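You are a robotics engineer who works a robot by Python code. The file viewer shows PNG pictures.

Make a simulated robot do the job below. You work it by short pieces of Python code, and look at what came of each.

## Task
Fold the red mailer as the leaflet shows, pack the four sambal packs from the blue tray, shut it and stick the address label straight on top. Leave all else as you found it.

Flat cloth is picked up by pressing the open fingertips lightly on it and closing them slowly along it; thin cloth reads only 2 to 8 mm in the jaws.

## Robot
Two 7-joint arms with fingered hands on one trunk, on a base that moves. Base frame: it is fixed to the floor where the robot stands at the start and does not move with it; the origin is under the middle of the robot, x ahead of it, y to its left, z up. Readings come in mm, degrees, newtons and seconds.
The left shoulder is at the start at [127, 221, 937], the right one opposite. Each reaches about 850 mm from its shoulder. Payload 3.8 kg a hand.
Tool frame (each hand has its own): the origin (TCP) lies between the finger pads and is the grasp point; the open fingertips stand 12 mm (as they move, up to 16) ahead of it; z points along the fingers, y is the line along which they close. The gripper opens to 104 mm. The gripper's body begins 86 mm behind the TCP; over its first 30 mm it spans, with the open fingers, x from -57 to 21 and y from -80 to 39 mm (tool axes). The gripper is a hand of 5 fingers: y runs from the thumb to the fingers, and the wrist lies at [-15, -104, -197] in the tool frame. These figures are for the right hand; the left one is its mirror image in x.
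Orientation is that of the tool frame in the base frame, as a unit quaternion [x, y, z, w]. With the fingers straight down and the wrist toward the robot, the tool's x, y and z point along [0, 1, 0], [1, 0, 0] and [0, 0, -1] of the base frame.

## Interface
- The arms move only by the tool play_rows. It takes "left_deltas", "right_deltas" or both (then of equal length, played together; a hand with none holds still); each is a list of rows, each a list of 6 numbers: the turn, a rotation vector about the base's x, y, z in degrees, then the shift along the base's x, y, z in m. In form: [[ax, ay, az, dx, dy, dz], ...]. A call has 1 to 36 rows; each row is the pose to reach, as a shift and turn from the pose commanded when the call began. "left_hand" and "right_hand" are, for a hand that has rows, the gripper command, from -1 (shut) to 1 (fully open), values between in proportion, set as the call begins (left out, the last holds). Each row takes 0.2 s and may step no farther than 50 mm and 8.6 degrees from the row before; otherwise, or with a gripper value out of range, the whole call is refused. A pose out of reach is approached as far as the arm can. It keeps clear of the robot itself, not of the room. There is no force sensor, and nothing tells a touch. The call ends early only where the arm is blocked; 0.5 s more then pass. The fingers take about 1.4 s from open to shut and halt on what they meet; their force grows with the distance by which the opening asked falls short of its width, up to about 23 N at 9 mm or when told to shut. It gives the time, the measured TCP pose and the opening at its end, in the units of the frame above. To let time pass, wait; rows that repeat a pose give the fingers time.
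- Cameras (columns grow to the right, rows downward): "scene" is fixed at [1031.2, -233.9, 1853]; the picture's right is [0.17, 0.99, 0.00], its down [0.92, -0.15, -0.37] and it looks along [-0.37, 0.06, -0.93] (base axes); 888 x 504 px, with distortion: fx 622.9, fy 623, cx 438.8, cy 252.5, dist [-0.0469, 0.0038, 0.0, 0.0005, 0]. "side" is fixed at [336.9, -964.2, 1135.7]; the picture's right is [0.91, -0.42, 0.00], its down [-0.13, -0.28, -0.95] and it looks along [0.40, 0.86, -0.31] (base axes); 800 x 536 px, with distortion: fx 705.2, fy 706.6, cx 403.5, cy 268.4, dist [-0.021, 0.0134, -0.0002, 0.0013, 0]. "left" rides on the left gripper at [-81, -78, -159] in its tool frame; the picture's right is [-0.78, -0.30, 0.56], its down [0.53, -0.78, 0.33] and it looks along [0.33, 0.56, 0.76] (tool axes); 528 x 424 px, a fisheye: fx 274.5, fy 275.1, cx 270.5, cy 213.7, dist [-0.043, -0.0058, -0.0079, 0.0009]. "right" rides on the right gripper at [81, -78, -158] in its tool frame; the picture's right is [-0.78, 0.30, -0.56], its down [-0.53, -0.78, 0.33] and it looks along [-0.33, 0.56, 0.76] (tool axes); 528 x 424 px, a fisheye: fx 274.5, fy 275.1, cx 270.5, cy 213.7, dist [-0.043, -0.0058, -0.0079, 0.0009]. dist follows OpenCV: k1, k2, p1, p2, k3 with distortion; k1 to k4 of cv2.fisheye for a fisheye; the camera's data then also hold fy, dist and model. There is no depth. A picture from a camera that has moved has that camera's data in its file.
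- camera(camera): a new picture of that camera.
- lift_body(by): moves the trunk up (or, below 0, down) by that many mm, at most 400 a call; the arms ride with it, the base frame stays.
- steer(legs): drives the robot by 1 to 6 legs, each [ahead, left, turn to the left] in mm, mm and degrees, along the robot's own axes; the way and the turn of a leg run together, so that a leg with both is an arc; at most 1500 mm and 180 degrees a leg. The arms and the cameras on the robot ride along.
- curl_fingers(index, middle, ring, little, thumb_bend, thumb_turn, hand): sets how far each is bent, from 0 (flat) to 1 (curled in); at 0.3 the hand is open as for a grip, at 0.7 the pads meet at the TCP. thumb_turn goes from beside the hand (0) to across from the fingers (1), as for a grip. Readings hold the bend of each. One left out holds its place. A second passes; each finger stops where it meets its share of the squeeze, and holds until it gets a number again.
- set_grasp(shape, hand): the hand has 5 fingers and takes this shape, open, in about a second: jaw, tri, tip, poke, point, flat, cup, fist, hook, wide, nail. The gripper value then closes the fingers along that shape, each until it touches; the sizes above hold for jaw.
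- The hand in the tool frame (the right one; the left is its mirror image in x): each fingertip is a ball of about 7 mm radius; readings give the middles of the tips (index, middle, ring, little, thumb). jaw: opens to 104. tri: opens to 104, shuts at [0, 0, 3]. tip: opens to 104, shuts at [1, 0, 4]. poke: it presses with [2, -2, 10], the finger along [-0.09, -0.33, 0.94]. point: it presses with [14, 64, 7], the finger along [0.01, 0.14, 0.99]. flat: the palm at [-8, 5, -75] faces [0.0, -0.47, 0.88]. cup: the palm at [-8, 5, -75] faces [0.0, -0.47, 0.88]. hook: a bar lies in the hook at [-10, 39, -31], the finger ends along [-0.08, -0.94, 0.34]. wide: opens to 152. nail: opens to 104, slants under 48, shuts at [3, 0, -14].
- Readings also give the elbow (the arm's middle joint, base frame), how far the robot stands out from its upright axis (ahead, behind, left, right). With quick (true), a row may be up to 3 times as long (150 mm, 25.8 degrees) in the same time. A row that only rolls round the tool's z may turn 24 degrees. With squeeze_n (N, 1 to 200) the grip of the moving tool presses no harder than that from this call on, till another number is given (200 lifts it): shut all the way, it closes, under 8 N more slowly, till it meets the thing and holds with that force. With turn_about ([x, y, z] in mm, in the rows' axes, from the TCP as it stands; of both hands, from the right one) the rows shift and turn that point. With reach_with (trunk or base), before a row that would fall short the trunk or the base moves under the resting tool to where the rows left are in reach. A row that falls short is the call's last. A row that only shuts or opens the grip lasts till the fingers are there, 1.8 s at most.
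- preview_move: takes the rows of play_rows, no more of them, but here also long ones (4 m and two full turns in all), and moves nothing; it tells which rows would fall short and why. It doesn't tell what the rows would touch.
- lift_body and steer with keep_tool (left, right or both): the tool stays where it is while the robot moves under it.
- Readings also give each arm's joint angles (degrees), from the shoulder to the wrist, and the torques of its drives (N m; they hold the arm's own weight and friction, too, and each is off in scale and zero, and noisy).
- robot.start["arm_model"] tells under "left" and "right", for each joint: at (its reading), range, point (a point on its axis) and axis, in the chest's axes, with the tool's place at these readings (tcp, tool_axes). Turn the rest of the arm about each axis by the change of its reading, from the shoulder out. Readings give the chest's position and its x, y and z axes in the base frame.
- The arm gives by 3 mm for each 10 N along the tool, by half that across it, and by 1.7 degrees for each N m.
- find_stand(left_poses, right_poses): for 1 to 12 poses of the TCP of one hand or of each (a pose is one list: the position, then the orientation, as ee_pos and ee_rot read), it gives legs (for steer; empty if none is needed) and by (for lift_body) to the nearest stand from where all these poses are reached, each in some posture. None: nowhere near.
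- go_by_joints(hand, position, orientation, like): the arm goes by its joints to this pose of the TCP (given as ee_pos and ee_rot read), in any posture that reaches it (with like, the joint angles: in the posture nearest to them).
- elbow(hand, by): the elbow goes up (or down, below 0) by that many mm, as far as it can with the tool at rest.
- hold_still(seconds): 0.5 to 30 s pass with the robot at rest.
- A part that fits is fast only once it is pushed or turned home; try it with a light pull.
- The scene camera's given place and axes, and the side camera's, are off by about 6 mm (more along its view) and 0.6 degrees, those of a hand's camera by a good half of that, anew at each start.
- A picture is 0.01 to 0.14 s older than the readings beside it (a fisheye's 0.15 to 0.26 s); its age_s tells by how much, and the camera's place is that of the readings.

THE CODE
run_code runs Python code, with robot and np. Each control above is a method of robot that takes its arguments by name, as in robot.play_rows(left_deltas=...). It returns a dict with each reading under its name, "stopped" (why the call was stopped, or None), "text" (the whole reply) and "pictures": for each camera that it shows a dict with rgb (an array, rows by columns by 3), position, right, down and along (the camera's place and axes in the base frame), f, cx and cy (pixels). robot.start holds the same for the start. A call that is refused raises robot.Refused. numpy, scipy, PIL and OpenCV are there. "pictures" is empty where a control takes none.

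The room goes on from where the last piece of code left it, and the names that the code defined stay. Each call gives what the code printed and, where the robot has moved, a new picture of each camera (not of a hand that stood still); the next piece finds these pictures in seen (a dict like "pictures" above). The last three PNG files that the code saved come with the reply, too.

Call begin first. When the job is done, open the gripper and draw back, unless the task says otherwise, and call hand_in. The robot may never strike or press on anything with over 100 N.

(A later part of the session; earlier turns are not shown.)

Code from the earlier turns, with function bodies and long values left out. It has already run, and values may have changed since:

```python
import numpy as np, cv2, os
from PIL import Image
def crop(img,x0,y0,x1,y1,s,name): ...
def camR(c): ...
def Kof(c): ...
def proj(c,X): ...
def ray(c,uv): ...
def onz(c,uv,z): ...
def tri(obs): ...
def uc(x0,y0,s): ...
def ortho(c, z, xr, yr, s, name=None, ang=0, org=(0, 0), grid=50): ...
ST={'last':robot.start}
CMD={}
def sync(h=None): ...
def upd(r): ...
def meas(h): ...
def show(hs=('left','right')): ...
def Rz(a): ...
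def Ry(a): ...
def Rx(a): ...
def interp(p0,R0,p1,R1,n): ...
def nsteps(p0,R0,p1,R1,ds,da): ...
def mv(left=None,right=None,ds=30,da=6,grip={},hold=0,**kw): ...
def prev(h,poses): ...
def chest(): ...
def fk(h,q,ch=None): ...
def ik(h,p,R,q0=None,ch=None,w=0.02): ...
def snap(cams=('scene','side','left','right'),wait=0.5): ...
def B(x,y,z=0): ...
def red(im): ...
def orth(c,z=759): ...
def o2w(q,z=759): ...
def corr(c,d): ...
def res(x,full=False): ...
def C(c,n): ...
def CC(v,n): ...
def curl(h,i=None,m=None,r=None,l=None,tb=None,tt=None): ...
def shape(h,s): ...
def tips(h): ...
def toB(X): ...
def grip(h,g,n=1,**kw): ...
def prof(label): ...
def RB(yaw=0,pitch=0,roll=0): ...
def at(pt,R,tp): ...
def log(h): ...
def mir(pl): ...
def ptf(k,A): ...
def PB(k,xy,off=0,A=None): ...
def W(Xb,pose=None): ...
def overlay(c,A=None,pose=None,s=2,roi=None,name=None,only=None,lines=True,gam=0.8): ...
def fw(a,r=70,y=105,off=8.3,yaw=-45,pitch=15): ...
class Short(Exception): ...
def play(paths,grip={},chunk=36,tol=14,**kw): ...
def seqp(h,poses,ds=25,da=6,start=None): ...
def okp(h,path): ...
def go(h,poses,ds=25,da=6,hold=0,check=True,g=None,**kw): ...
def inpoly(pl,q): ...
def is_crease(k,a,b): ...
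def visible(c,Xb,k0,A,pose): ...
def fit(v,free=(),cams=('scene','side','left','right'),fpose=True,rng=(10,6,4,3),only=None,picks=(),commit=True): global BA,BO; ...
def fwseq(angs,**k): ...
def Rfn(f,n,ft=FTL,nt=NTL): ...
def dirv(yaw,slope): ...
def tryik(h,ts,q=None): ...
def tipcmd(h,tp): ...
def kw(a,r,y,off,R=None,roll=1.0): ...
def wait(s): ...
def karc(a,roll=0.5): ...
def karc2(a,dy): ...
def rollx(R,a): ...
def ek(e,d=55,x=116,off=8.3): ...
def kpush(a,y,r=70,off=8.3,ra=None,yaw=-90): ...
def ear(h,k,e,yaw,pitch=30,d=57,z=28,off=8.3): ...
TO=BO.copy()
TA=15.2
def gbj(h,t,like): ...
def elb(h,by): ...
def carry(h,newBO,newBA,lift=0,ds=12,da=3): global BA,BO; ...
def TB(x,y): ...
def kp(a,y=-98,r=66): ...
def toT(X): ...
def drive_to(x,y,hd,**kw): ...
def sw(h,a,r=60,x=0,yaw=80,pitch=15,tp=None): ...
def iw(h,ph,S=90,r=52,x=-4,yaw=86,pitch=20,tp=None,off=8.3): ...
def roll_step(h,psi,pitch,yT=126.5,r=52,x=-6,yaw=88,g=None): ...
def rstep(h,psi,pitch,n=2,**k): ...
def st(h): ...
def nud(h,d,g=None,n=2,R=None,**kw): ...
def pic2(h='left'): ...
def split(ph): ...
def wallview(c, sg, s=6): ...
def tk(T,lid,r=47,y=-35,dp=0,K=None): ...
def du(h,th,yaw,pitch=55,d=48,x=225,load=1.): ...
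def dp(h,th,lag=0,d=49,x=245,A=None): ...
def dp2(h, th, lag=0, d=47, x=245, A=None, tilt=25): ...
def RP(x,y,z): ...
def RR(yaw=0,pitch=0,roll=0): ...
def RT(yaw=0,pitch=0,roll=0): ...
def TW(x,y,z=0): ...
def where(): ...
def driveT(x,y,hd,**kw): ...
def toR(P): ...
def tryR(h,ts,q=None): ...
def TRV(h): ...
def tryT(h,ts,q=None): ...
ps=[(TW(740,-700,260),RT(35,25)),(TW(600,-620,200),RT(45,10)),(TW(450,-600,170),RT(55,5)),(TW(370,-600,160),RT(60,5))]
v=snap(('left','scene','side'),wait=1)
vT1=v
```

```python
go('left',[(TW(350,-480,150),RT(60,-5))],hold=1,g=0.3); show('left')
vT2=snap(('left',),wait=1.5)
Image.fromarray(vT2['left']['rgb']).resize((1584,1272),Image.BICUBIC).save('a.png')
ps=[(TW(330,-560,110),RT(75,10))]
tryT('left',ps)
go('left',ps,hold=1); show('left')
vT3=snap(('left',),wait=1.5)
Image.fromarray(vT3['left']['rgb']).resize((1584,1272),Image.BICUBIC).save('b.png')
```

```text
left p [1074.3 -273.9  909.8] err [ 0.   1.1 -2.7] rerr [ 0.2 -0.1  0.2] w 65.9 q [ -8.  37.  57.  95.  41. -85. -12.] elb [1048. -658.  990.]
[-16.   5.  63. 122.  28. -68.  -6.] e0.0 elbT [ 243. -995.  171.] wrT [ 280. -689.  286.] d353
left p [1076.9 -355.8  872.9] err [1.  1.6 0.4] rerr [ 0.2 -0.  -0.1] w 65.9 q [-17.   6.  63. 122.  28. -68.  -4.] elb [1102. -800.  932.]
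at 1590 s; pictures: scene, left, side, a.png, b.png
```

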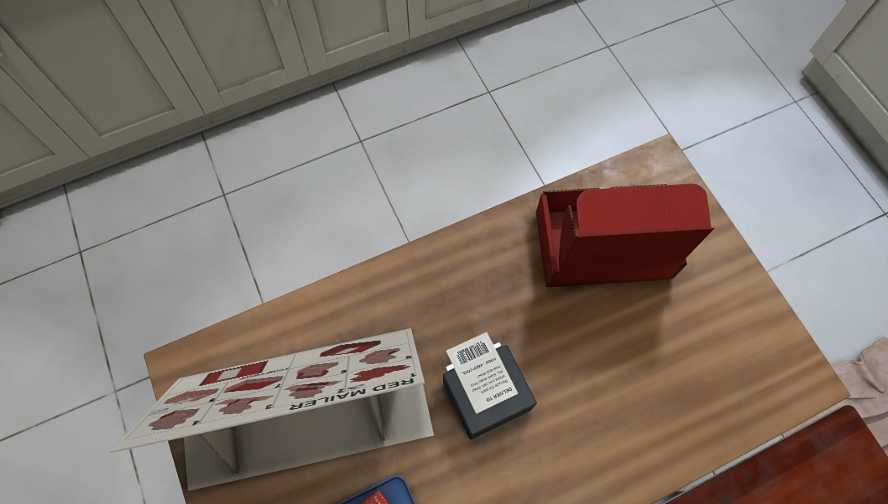

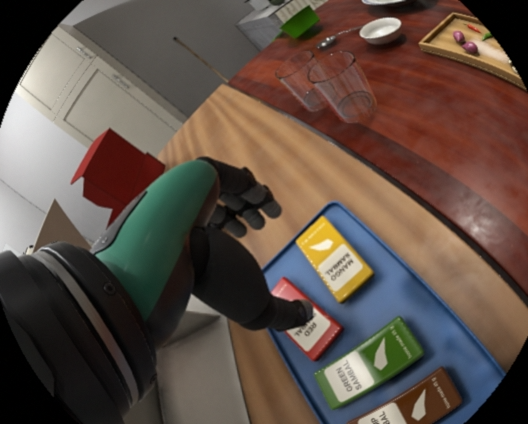

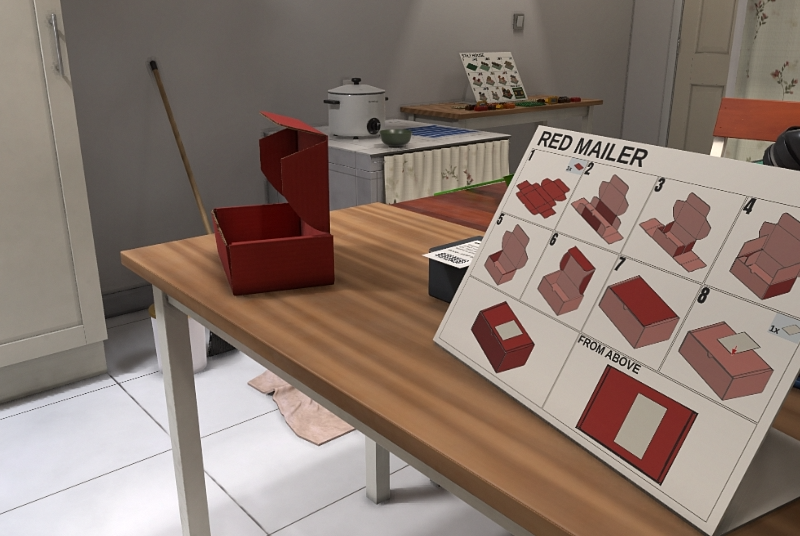

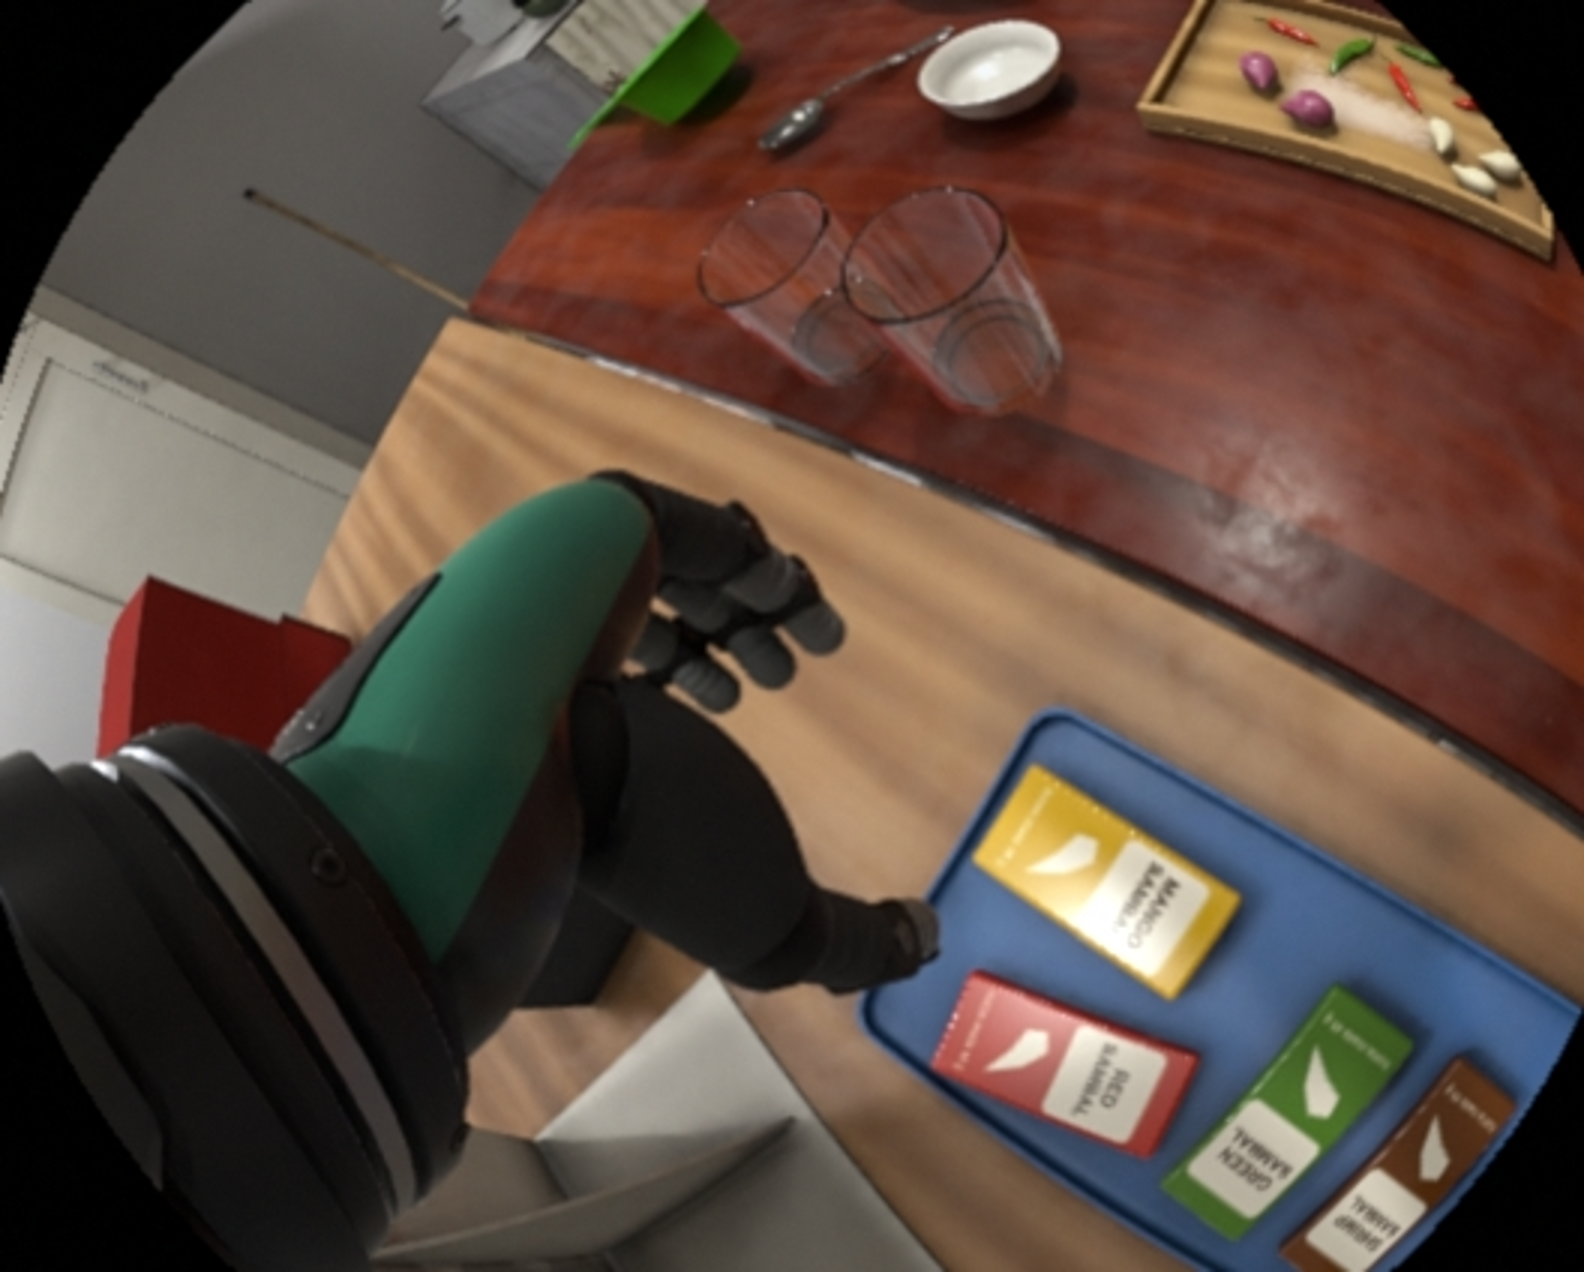

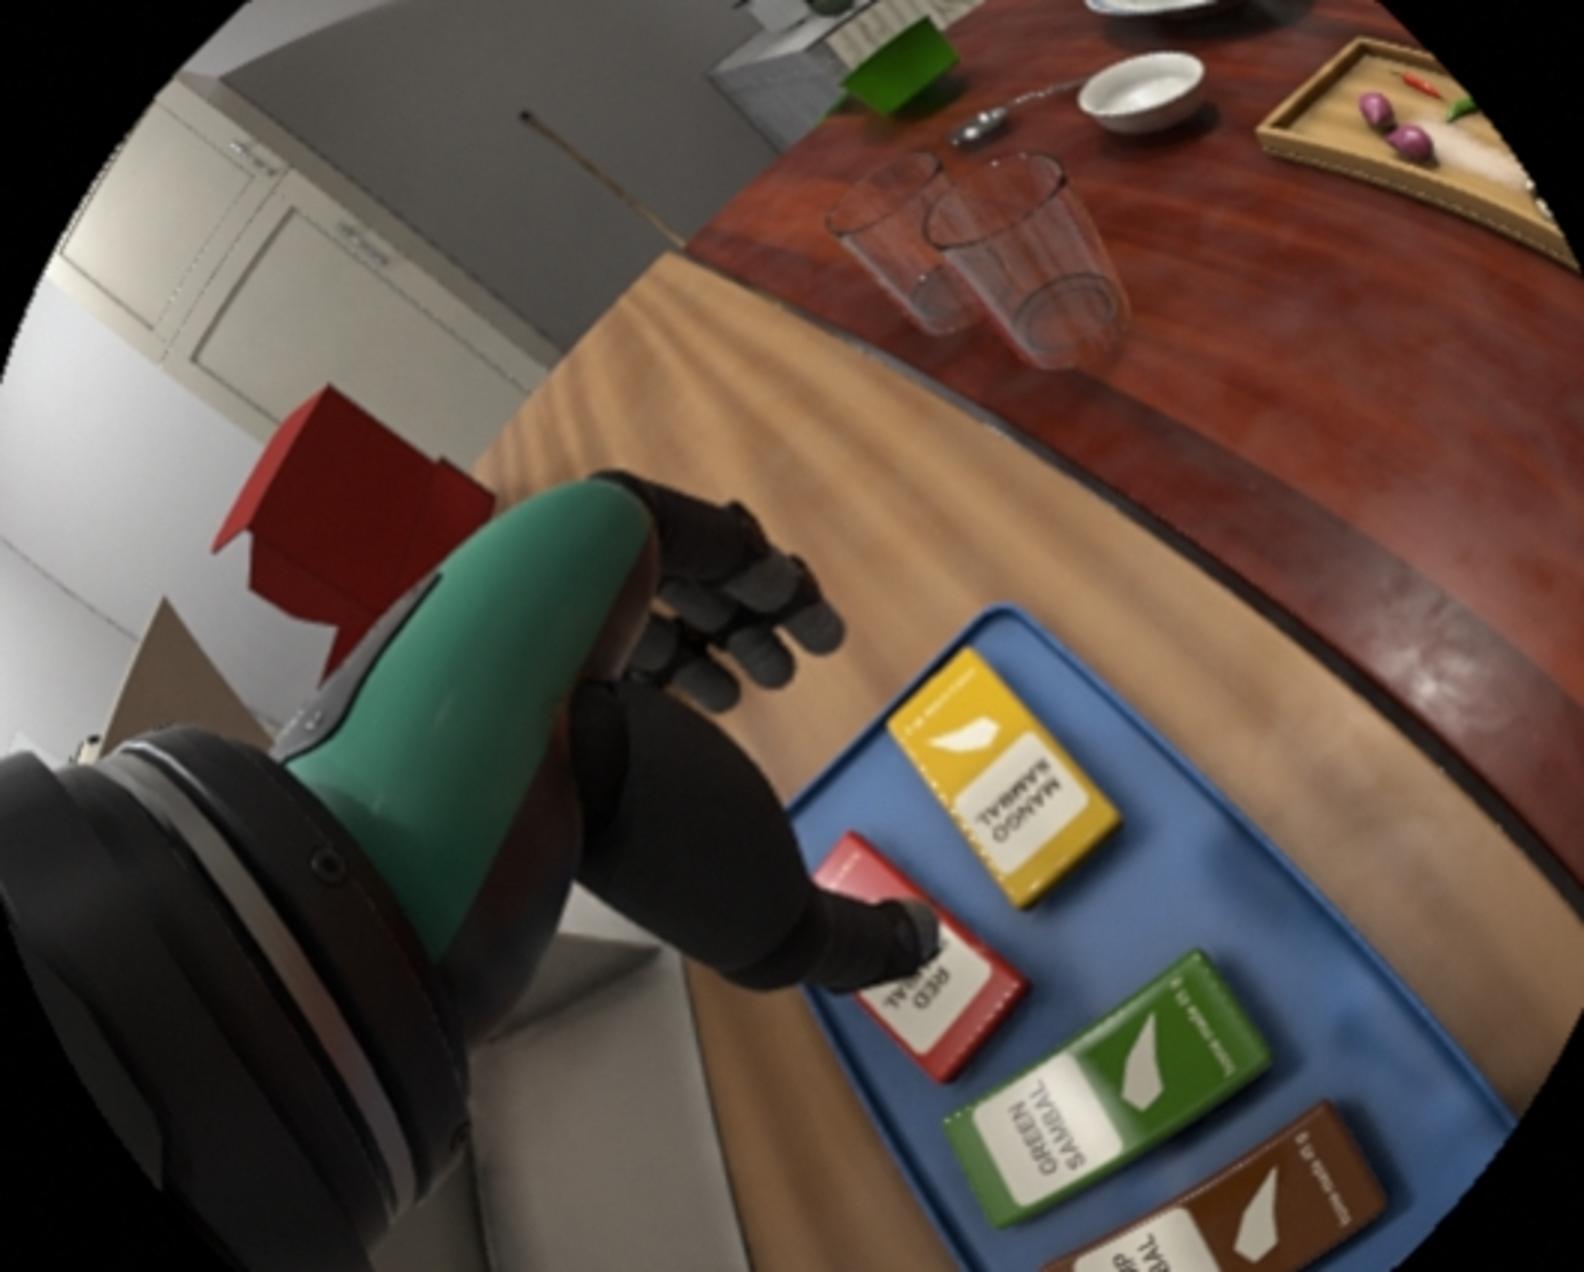

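```python
def U(p,s=3): return (np.array(p,float)+.5)/s-.5
c1,c2,c3=[CC(x,'left') for x in (vT1,vT2,vT3)]
obs={'yel_far_r':[(852,733),(1036,767),(968,650)],
'yel_near_r':[(1000,842),(1240,897),(1120,820)],
'yel_near_l':[(941,920),(1172,995),(1020,900)],
'red_near_r':[(962,983),(1198,1057),(1026,987)],
'red_near_l':[(918,1070),(1150,1155),(942,1076)],
'grn_a':[(1090,927),(1336,987),(1197,952)],
'grn_b':[(1165,990),(1414,1040),(1270,1057)],
'grn_c':[(995,1168),(1236,1238),(1000,1224)],
'grn_d':[(930,1105),(1166,1187),(946,1122)],
'brn_a':[(1222,1014),(1460,1060),(1324,1103)],
'traycorner':[(877,690),(1052,708),(1000,603)]}
for k,o in obs.items():
    r=tri([(c,U(p)) for c,p in zip((c1,c2,c3),o)])
    print(k,r if not isinstance(r,tuple) else (toT(r[0]).round(1),r[1]))
```

```text
yel_far_r (array([ 370.7, -472.1,    9.8]), [array([-0.1,  0.1]), array([-0.2,  0.1]), array([ 0.4, -0.2])])
yel_near_r (array([ 369.6, -567.8,    6.2]), [array([ 0.4, -0.3]), array([-0.3,  0.5]), array([-0.1, -0.3])])
yel_near_l (array([ 328.1, -566.9,    9.6]), [array([-0.6,  0.2]), array([ 0.2, -0.3]), array([0.5, 0.1])])
red_near_r (array([ 312.5, -590.5,    5. ]), [array([-0.1,  0.2]), array([-0.3,  0.4]), array([ 0.7, -0.6])])
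red_near_l (array([ 273.3, -600.6,   10.6]), [array([-0.7, -0. ]), array([ 0.1, -0.1]), array([0.7, 0.4])])
grn_a (array([ 361.3, -620.8,    4.3]), [array([-0.6, -0. ]), array([-0.1, -0. ]), array([0.8, 0.2])])
grn_b (array([ 359.3, -662.9,    7.5]), [array([ 0.4, -0.4]), array([-0.6,  1. ]), array([ 0.5, -0.7])])
grn_c (array([ 264. , -655.6,   11.1]), [array([-0.2,  0.4]), array([ 0.2, -0.1]), array([ 0. , -0.4])])
grn_d (array([ 266.1, -615.1,   10.9]), [array([-0.4, -0.2]), array([-0., -0.]), array([0.4, 0.4])])
brn_a (array([ 363.1, -687.2,    8.7]), [array([-0.2, -0. ]), array([-0.2,  0.2]), array([ 0.5, -0.1])])
traycorner (array([ 393.7, -463.2,    3.7]), [array([-1.4, -0.1]), array([-0.1,  0.1]), array([1.7, 0.4])])
at 1590 s; pictures: none, as the robot has not moved
```

```python
def orthoT(c,z,xr,yr,s=3,grid=20,name=None,F=None):
    # top view: up = +x, left = +y
    F=F or (lambda P: TO+Rz(TA).apply(P))
    xs=np.arange(xr[1],xr[0],-1/s); ys=np.arange(yr[1],yr[0],-1/s)
    Xg,Yg=np.meshgrid(xs,ys,indexing='ij'); P=F(np.c_[Xg.ravel(),Yg.ravel(),np.full(Xg.size,z)])
    uv=proj(c,P).reshape(*Xg.shape,2).astype(np.float32)
    im=cv2.remap(c['rgb'],uv[...,0],uv[...,1],cv2.INTER_CUBIC)
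    if grid:
      ov=im.copy()
      for x in range(int(np.ceil(xr[0]/grid))*grid,int(xr[1]),grid):
        r=int((xr[1]-x)*s); cv2.line(ov,(0,r),(im.shape[1],r),(255,255,255),1); cv2.putText(im,str(x),(2,r-2),0,.4,(0,255,255),1); cv2.putText(ov,str(x),(2,r-2),0,.4,(0,255,255),1)
      for y in range(int(np.ceil(yr[0]/grid))*grid,int(yr[1]),grid):
        r=int((yr[1]-y)*s); cv2.line(ov,(r,0),(r,im.shape[0]),(255,255,255),1); cv2.putText(im,str(y),(r+2,12),0,.4,(0,255,255),1); cv2.putText(ov,str(y),(r+2,12),0,.4,(0,255,255),1)
      im=cv2.addWeighted(im,.7,ov,.3,0)
    if name: Image.fromarray(im).save(name)
    return im
orthoT(c1,10,(120,440),(-810,-400),3,name='a.png'); orthoT(c2,10,(120,440),(-810,-400),3,name='b.png')
for uv in [(710,970),(537,1140),(940,1265),(792,1120)]: print(uv,toT(onz(c2,U(uv),761)).round(0))
for uv in [(985,360),(838,338)]: print('glass',toT(onz(c2,U(uv),762)).round(0))
print(toT(tri([(c2,U((250,192))),(c3,U((524,116)))])[0]))
print('leaflet top-left',toT(onz(c3,U((165,597)),1027)))
```

```text
(710, 970) [[ 204. -388.   -1.]]
(537, 1140) [[  23. -353.   -1.]]
(940, 1265) [[ 168. -568.   -1.]]
(792, 1120) [[ 176. -468.   -1.]]
glass [[ 528. -347.   -0.]]
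glass [[ 516. -251.   -0.]]
[ 553.7 1463.7  243.2]
leaflet top-left [[-178.6  112.9  264.5]]
at 1590 s; pictures: a.png, b.png
```

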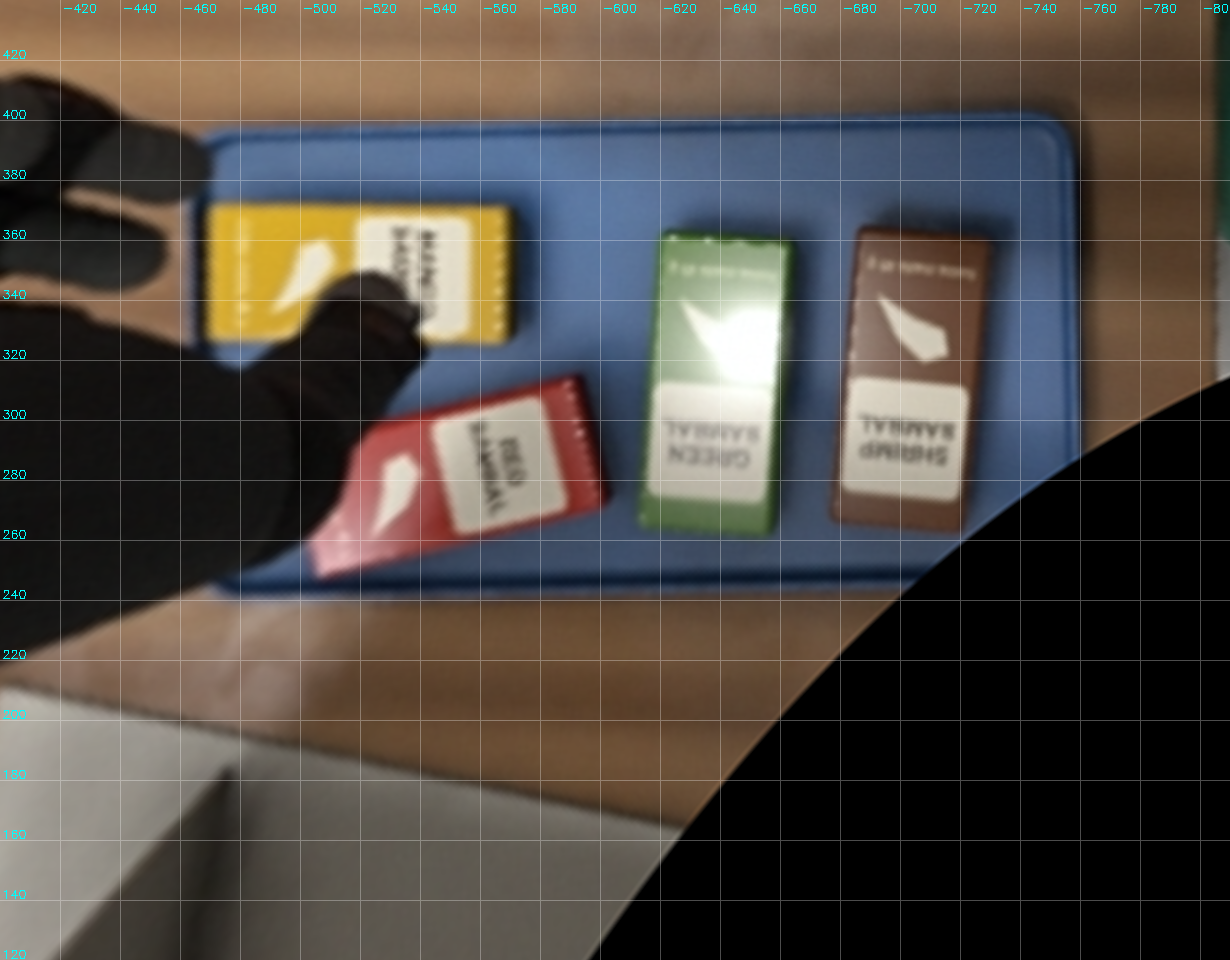

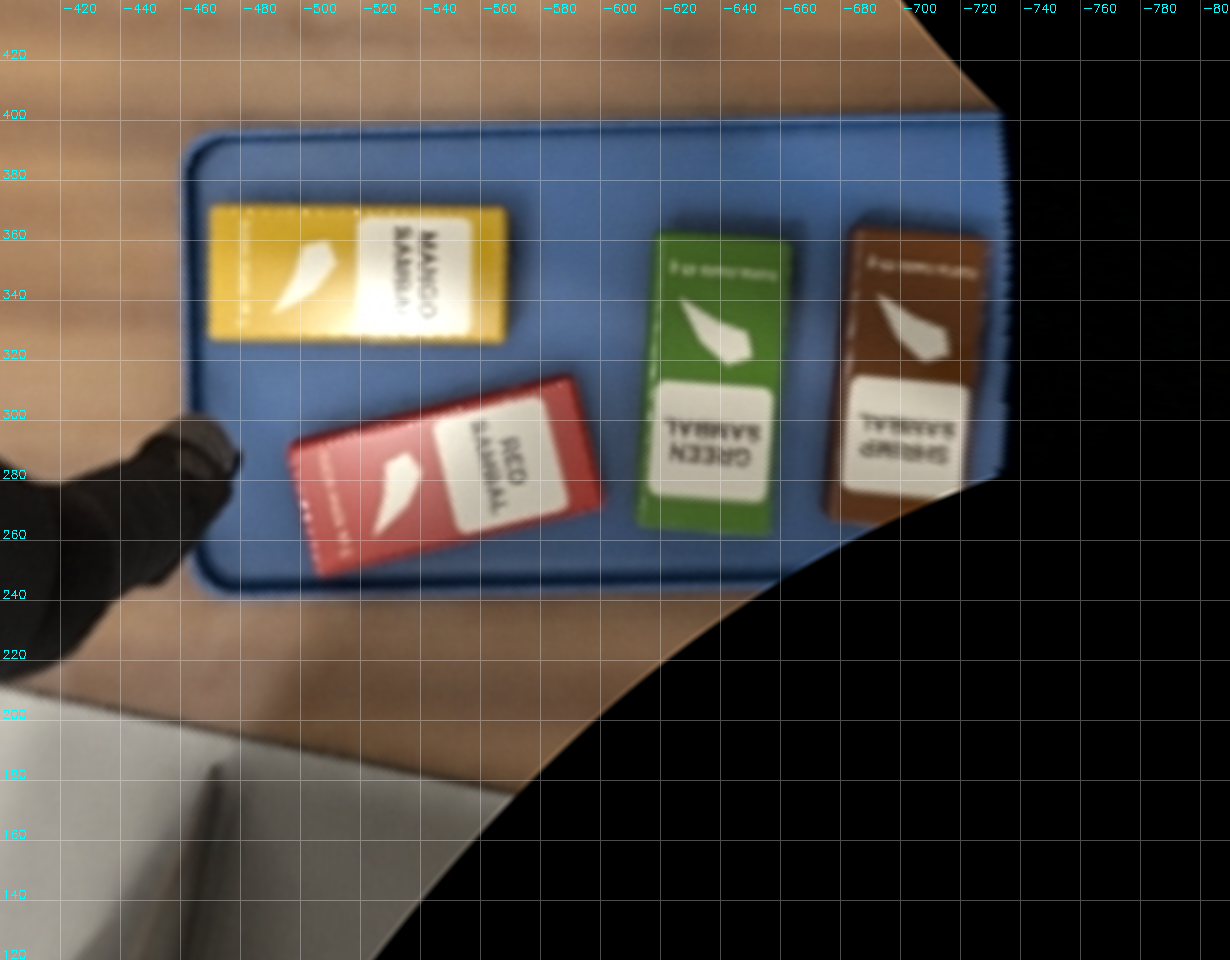

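```python
PK={'brown':(313.5,-703,84.7),'green':(312.5,-638,86),'yellow':(349,-519,179.7),'red':(281,-549,193)}
shape('left','tri'); grip('left',0.02,n=3); wait(1.5)
print(np.array(ST['last']['left_fingertips']),ST['last']['left_gripper_width'])
def pk(name,z,dx=0):
    x,y,a=PK[name]; return at(TW(x,y,z),RT(a,0),[1.5+dx,0,3.7])
for n in PK: 
    print(n); tryT('left',[pk(n,100),pk(n,7)])
go('left',[pk('brown',60)],hold=2); show('left')
v=snap(('left',),wait=1); c=CC(v,'left')
orthoT(c,11,(220,420),(-800,-560),4,grid=10,name='a.png')
print(toT(tips('left')).round(1))
```

```text
[[ -8.2  33.5   3.6]
 [  9.7  32.9   3.1]
 [ 24.8  -7.6 -55.6]
 [ 36.   -8.1 -62.3]
 [  0.6 -35.1   3.2]] 51.0
brown
[-24. -17.  64. 144.  21. -79.   0.] e3.5 elbT [  269. -1110.   186.] wrT [ 288. -802.  300.] d250
[-24. -23.  59. 132.  16. -61.  -5.] e0.0 elbT [  290. -1135.   193.] wrT [ 290. -806.  208.] d310
green
[-20.  -3.  63. 134.  19. -81.   6.] e0.0 elbT [  247. -1042.   173.] wrT [ 292. -741.  301.] d298
[-20.  -9.  58. 122.  15. -64.   3.] e0.0 elbT [  263. -1068.   173.] wrT [ 292. -741.  208.] d353
yellow
[  25.   19.   45.   85.  -42. -115.   84.] e0.0 elbT [ 389. -840.  200.] wrT [ 453. -533.  301.] d496
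[  23.   16.   47.   74.  -40. -103.   94.] e0.0 elbT [ 389. -855.  191.] wrT [ 453. -533.  208.] d531
red
[  26.   16.   58.   90.  -51. -115.   83.] e0.0 elbT [ 395. -850.  195.] wrT [ 386. -539.  301.] d481
[  24.   13.   61.   79.  -48. -103.   93.] e0.0 elbT [ 395. -867.  186.] wrT [ 386. -539.  208.] d517
left p [1099.9 -496.9  825.9] err [ 0.9  2.6 -0.3] rerr [ 0.2 -0.1 -0. ] w 51.1 q [-43.  -8.  51. 140.  20. -64.  19.] elb [1077. -930.  996.]
[[ 327.8 -668.2   60. ]
 [ 309.9 -667.2   60.5]
 [ 290.9 -706.3  119. ]
 [ 279.7 -705.8  125.7]
 [ 312.6 -735.7   60.2]]
at 1598 s; pictures: scene, left, side, a.png
```

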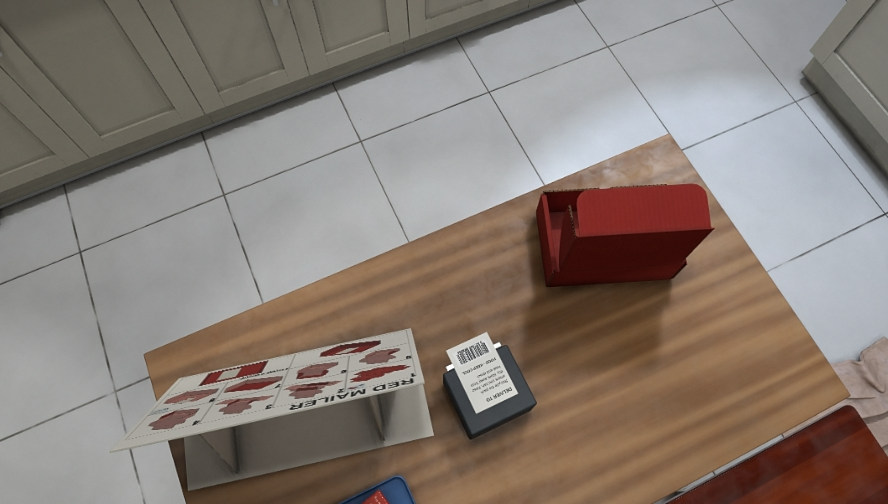

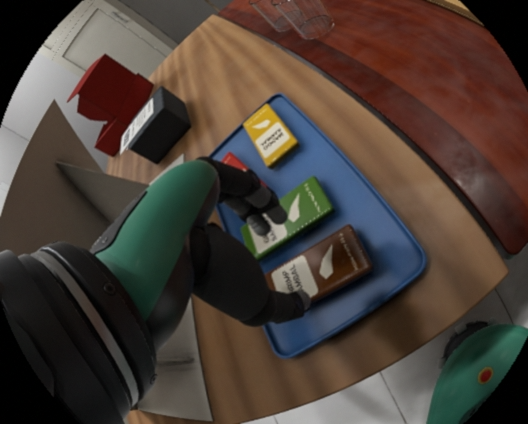

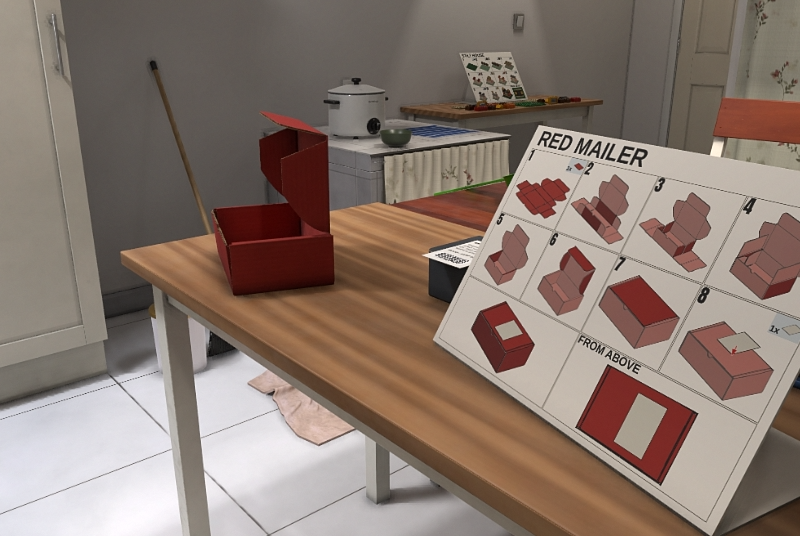

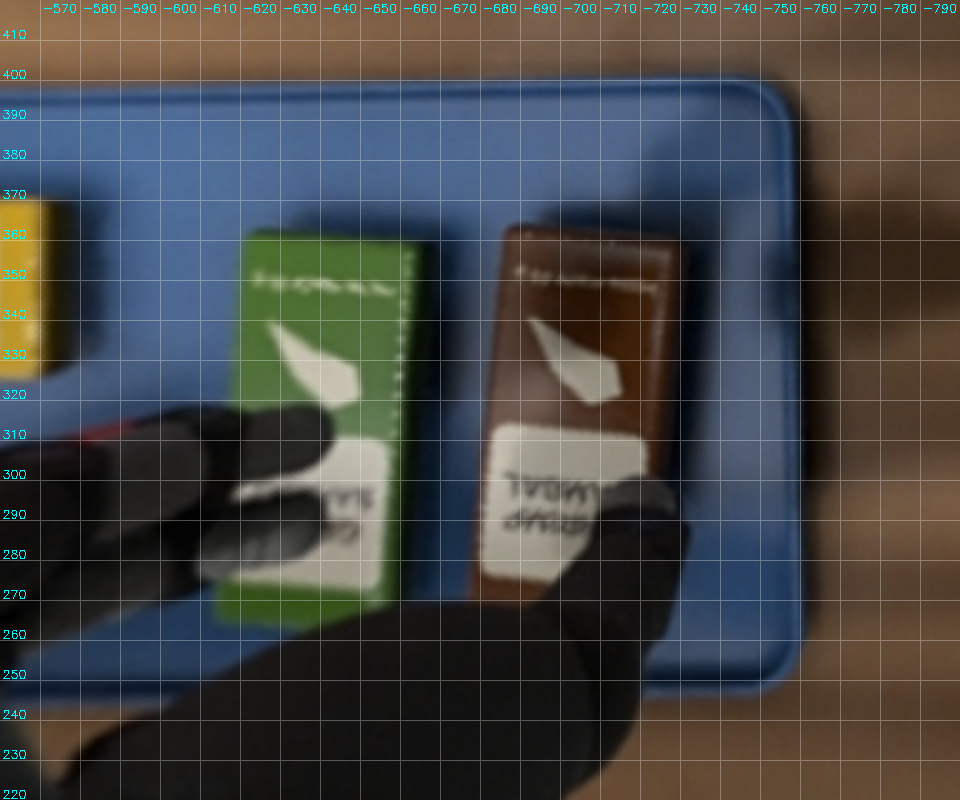

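```python
def tlog(h='left'):
    t=toT(tips(h))[[0,1,4]]; print('tips',t.round(1).tolist(),'err',Rz(-TA).apply(meas(h)[0]-CMD[h][0]).round(1),'w',ST['last'][h+'_gripper_width'],'tq',np.array(ST['last'][h+'_joint torques']).round(1))
PK['brown']=(313.5,-705,84.7)
go('left',[pk('brown',25)],ds=12,hold=2); wait(.5); tlog()
for z in (14,9,6,4):
    go('left',[pk('brown',z)],ds=5,hold=2); wait(.5); print(z,end=' '); tlog()
v=snap(('left',),wait=.5); overlay(CC(v,'left'),s=4,roi=(200,150,420,380),lines=False,name='a.png')
```

```text
tips [[327.4, -671.0, 24.4], [309.5, -669.9, 24.9], [312.3, -738.4, 24.6]] err [ 1.2  1.6 -0.8] w 51.1 tq [-2.   1.9  6.   8.5 -0.2  0.8 -0.1]
14 tips [[327.2, -671.2, 14.8], [310.3, -669.5, 14.8], [312.0, -738.7, 15.0]] err [0.9 1.3 0.6] w 53.3 tq [-2.7  2.4  6.6  7.9 -0.2  0.7  0. ]
9 tips [[326.3, -671.6, 9.4], [309.5, -669.9, 9.5], [311.6, -737.8, 9.0]] err [0.1 0.9 0.2] w 52.6 tq [-3.3  2.8  5.5  6.4 -0.   0.5 -0.1]
6 tips [[327.0, -671.3, 10.1], [309.8, -670.5, 10.1], [312.0, -738.6, 11.2]] err [0.6 1.2 3.8] w 52.2 tq [-2.9  1.4  4.2  5.7 -0.2  0.3 -0.1]
4 tips [[328.6, -670.4, 10.5], [311.8, -669.2, 9.4], [313.2, -739.3, 11.2]] err [1.1 1.4 5.9] w 53.8 tq [-3.5  0.5  2.9  2.9  0.1 -0.3 -0.1]
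at 1606 s; pictures: scene, left, side, a.png
```

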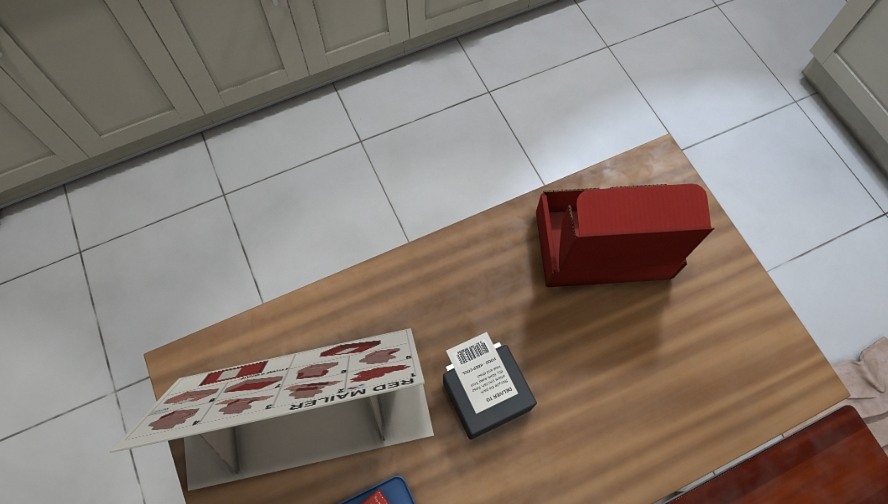

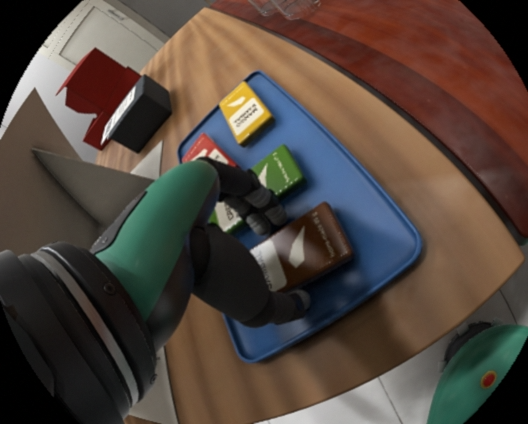

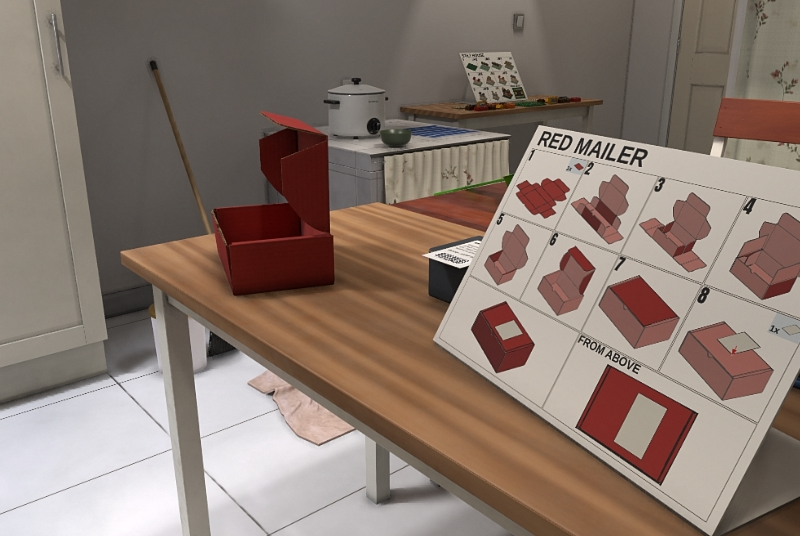

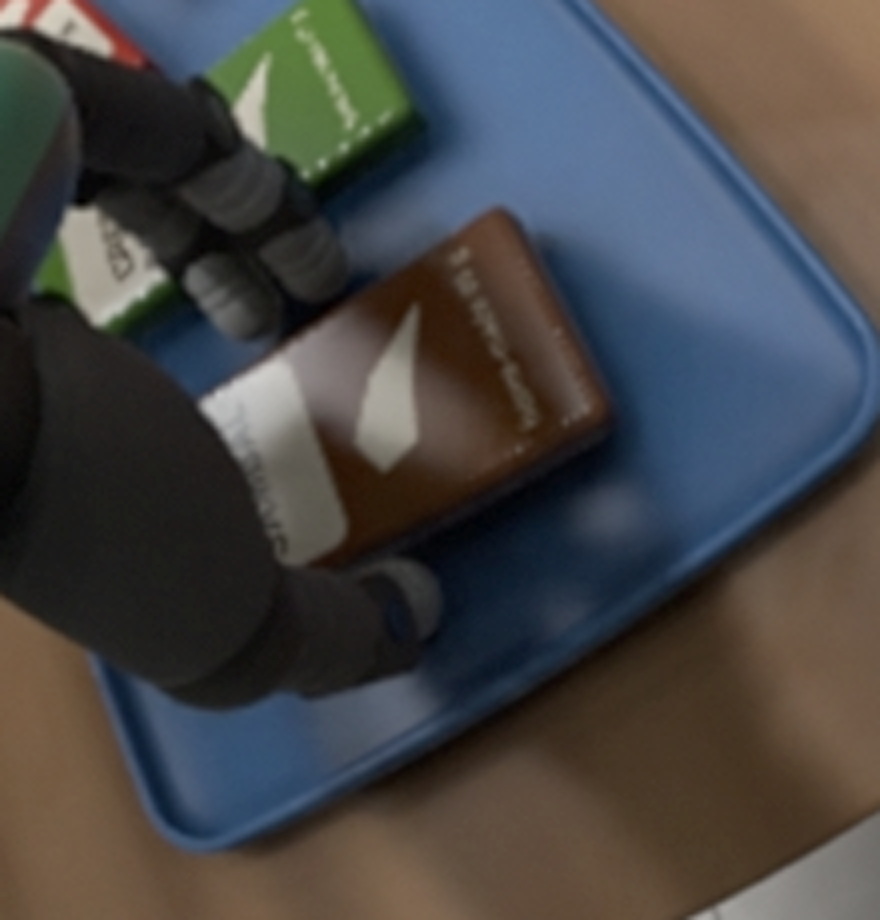

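```python
go('left',[pk('brown',8.5)],ds=5,hold=1)
grip('left',-1,n=4,squeeze_n=10); wait(.5); tlog(); print(ST['last']['left_fingertips'])
go('left',[pk('brown',35)],ds=6,hold=2); wait(.5); tlog()
v=snap(('left',),wait=.5); overlay(CC(v,'left'),s=4,roi=(200,150,420,380),lines=False,name='a.png')
```

```text
tips [[329.4, -677.8, 11.7], [310.9, -676.6, 11.3], [314.6, -732.6, 12.7]] err [2.8 1.9 3.2] w 40.1 tq [-3.   2.7  5.2  6.5 -0.1  0.5 -0.1]
[[-9.2, 26.4, 3.8], [9.3, 25.9, 4.2], [24.9, -6.3, -63.8], [35.9, -7.7, -70.0], [0.4, -29.5, 2.6]]
tips [[328.0, -679.2, 35.1], [309.6, -678.0, 34.6], [313.2, -734.0, 36.1]] err [1.4 0.5 0.1] w 39.9 tq [-2.8  2.5  6.   8.2 -0.2  0.8 -0. ]
at 1611 s; pictures: scene, left, side, a.png
```

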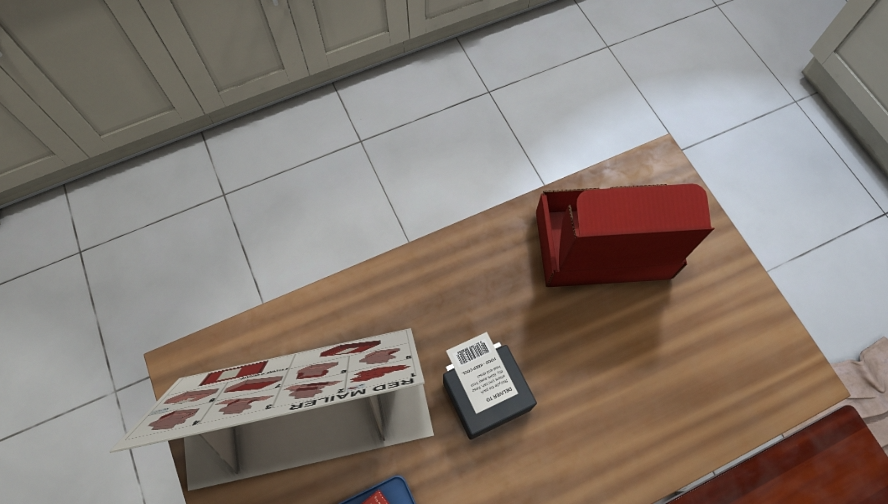

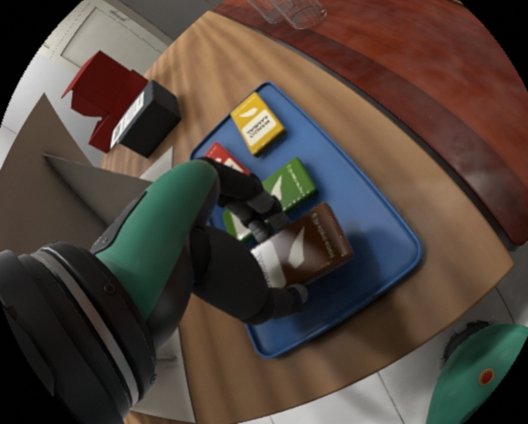

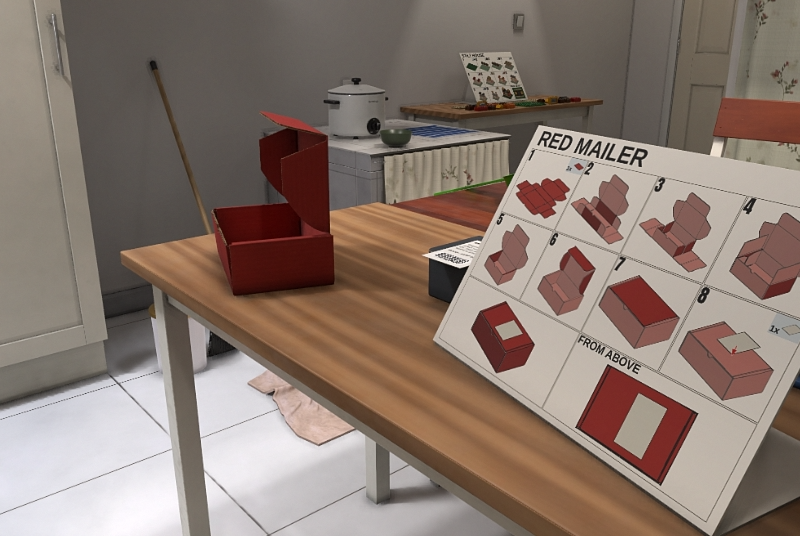

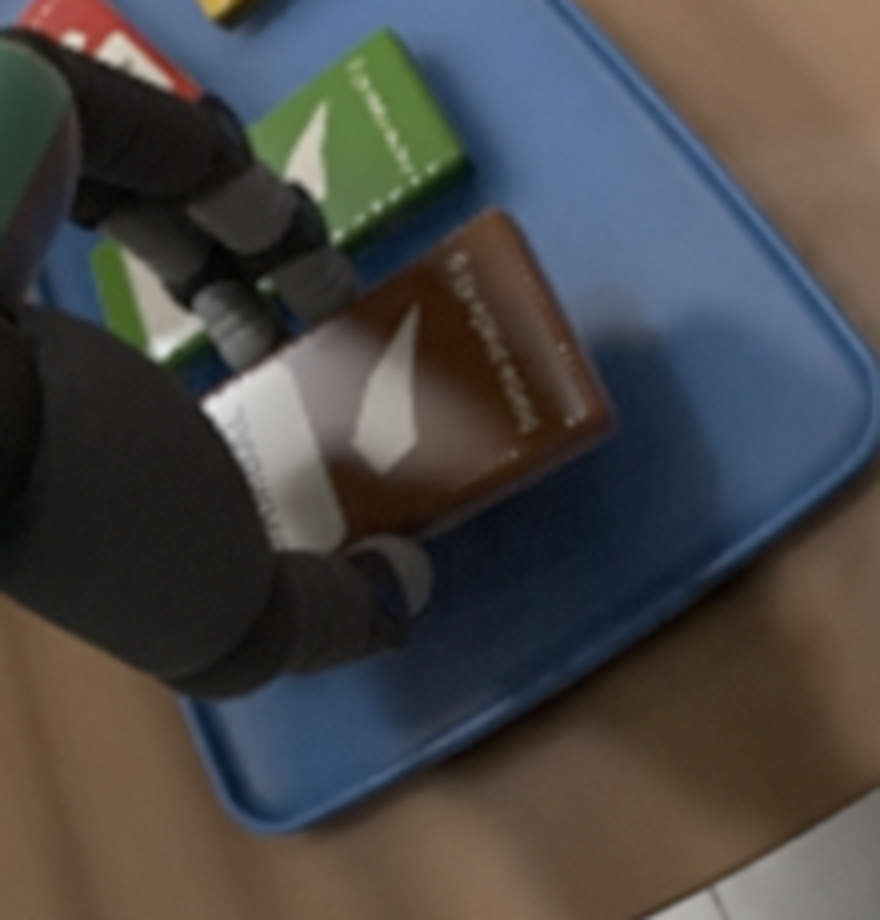

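```python
a0=snap(('left',),wait=.5)['left']['rgb']
go('left',[pk('brown',22)],ds=6,hold=1)
wait(25); tlog()
go('left',[pk('brown',35)],ds=6,hold=2)
a1=snap(('left',),wait=.8)['left']['rgb']
def crop(a,roi,s=5): return cv2.resize(a[roi[1]:roi[3],roi[0]:roi[2]],None,fx=s,fy=s,interpolation=cv2.INTER_CUBIC)
roi=(240,185,370,320)
Image.fromarray((255*(np.hstack([crop(a0,roi),crop(a1,roi)])/255.)**.6).astype(np.uint8)).save('a.png')
g0,g1=[cv2.cvtColor(a,cv2.COLOR_RGB2GRAY).astype(np.float32) for a in (a0,a1)]
print(cv2.phaseCorrelate(g0[225:275,268:328],g1[225:275,268:328],cv2.createHanningWindow((60,50),cv2.CV_32F)))
print(ST['last']['left_fingertips'])
```

```text
tips [[326.9, -679.0, 21.5], [310.1, -678.1, 21.5], [312.3, -733.8, 22.7]] err [ 0.4  0.6 -0.4] w 39.9 tq [-2.6  2.4  6.3  8.3 -0.3  0.8  0. ]
((-0.1281473900314154, -0.030171423814852716), 1.017152113199234)
[[-9.2, 26.4, 3.8], [7.7, 25.8, 3.8], [25.0, -4.0, -65.1], [37.1, -4.6, -70.2], [0.4, -29.5, 2.6]]
at 1640 s; pictures: scene, side, a.png
```

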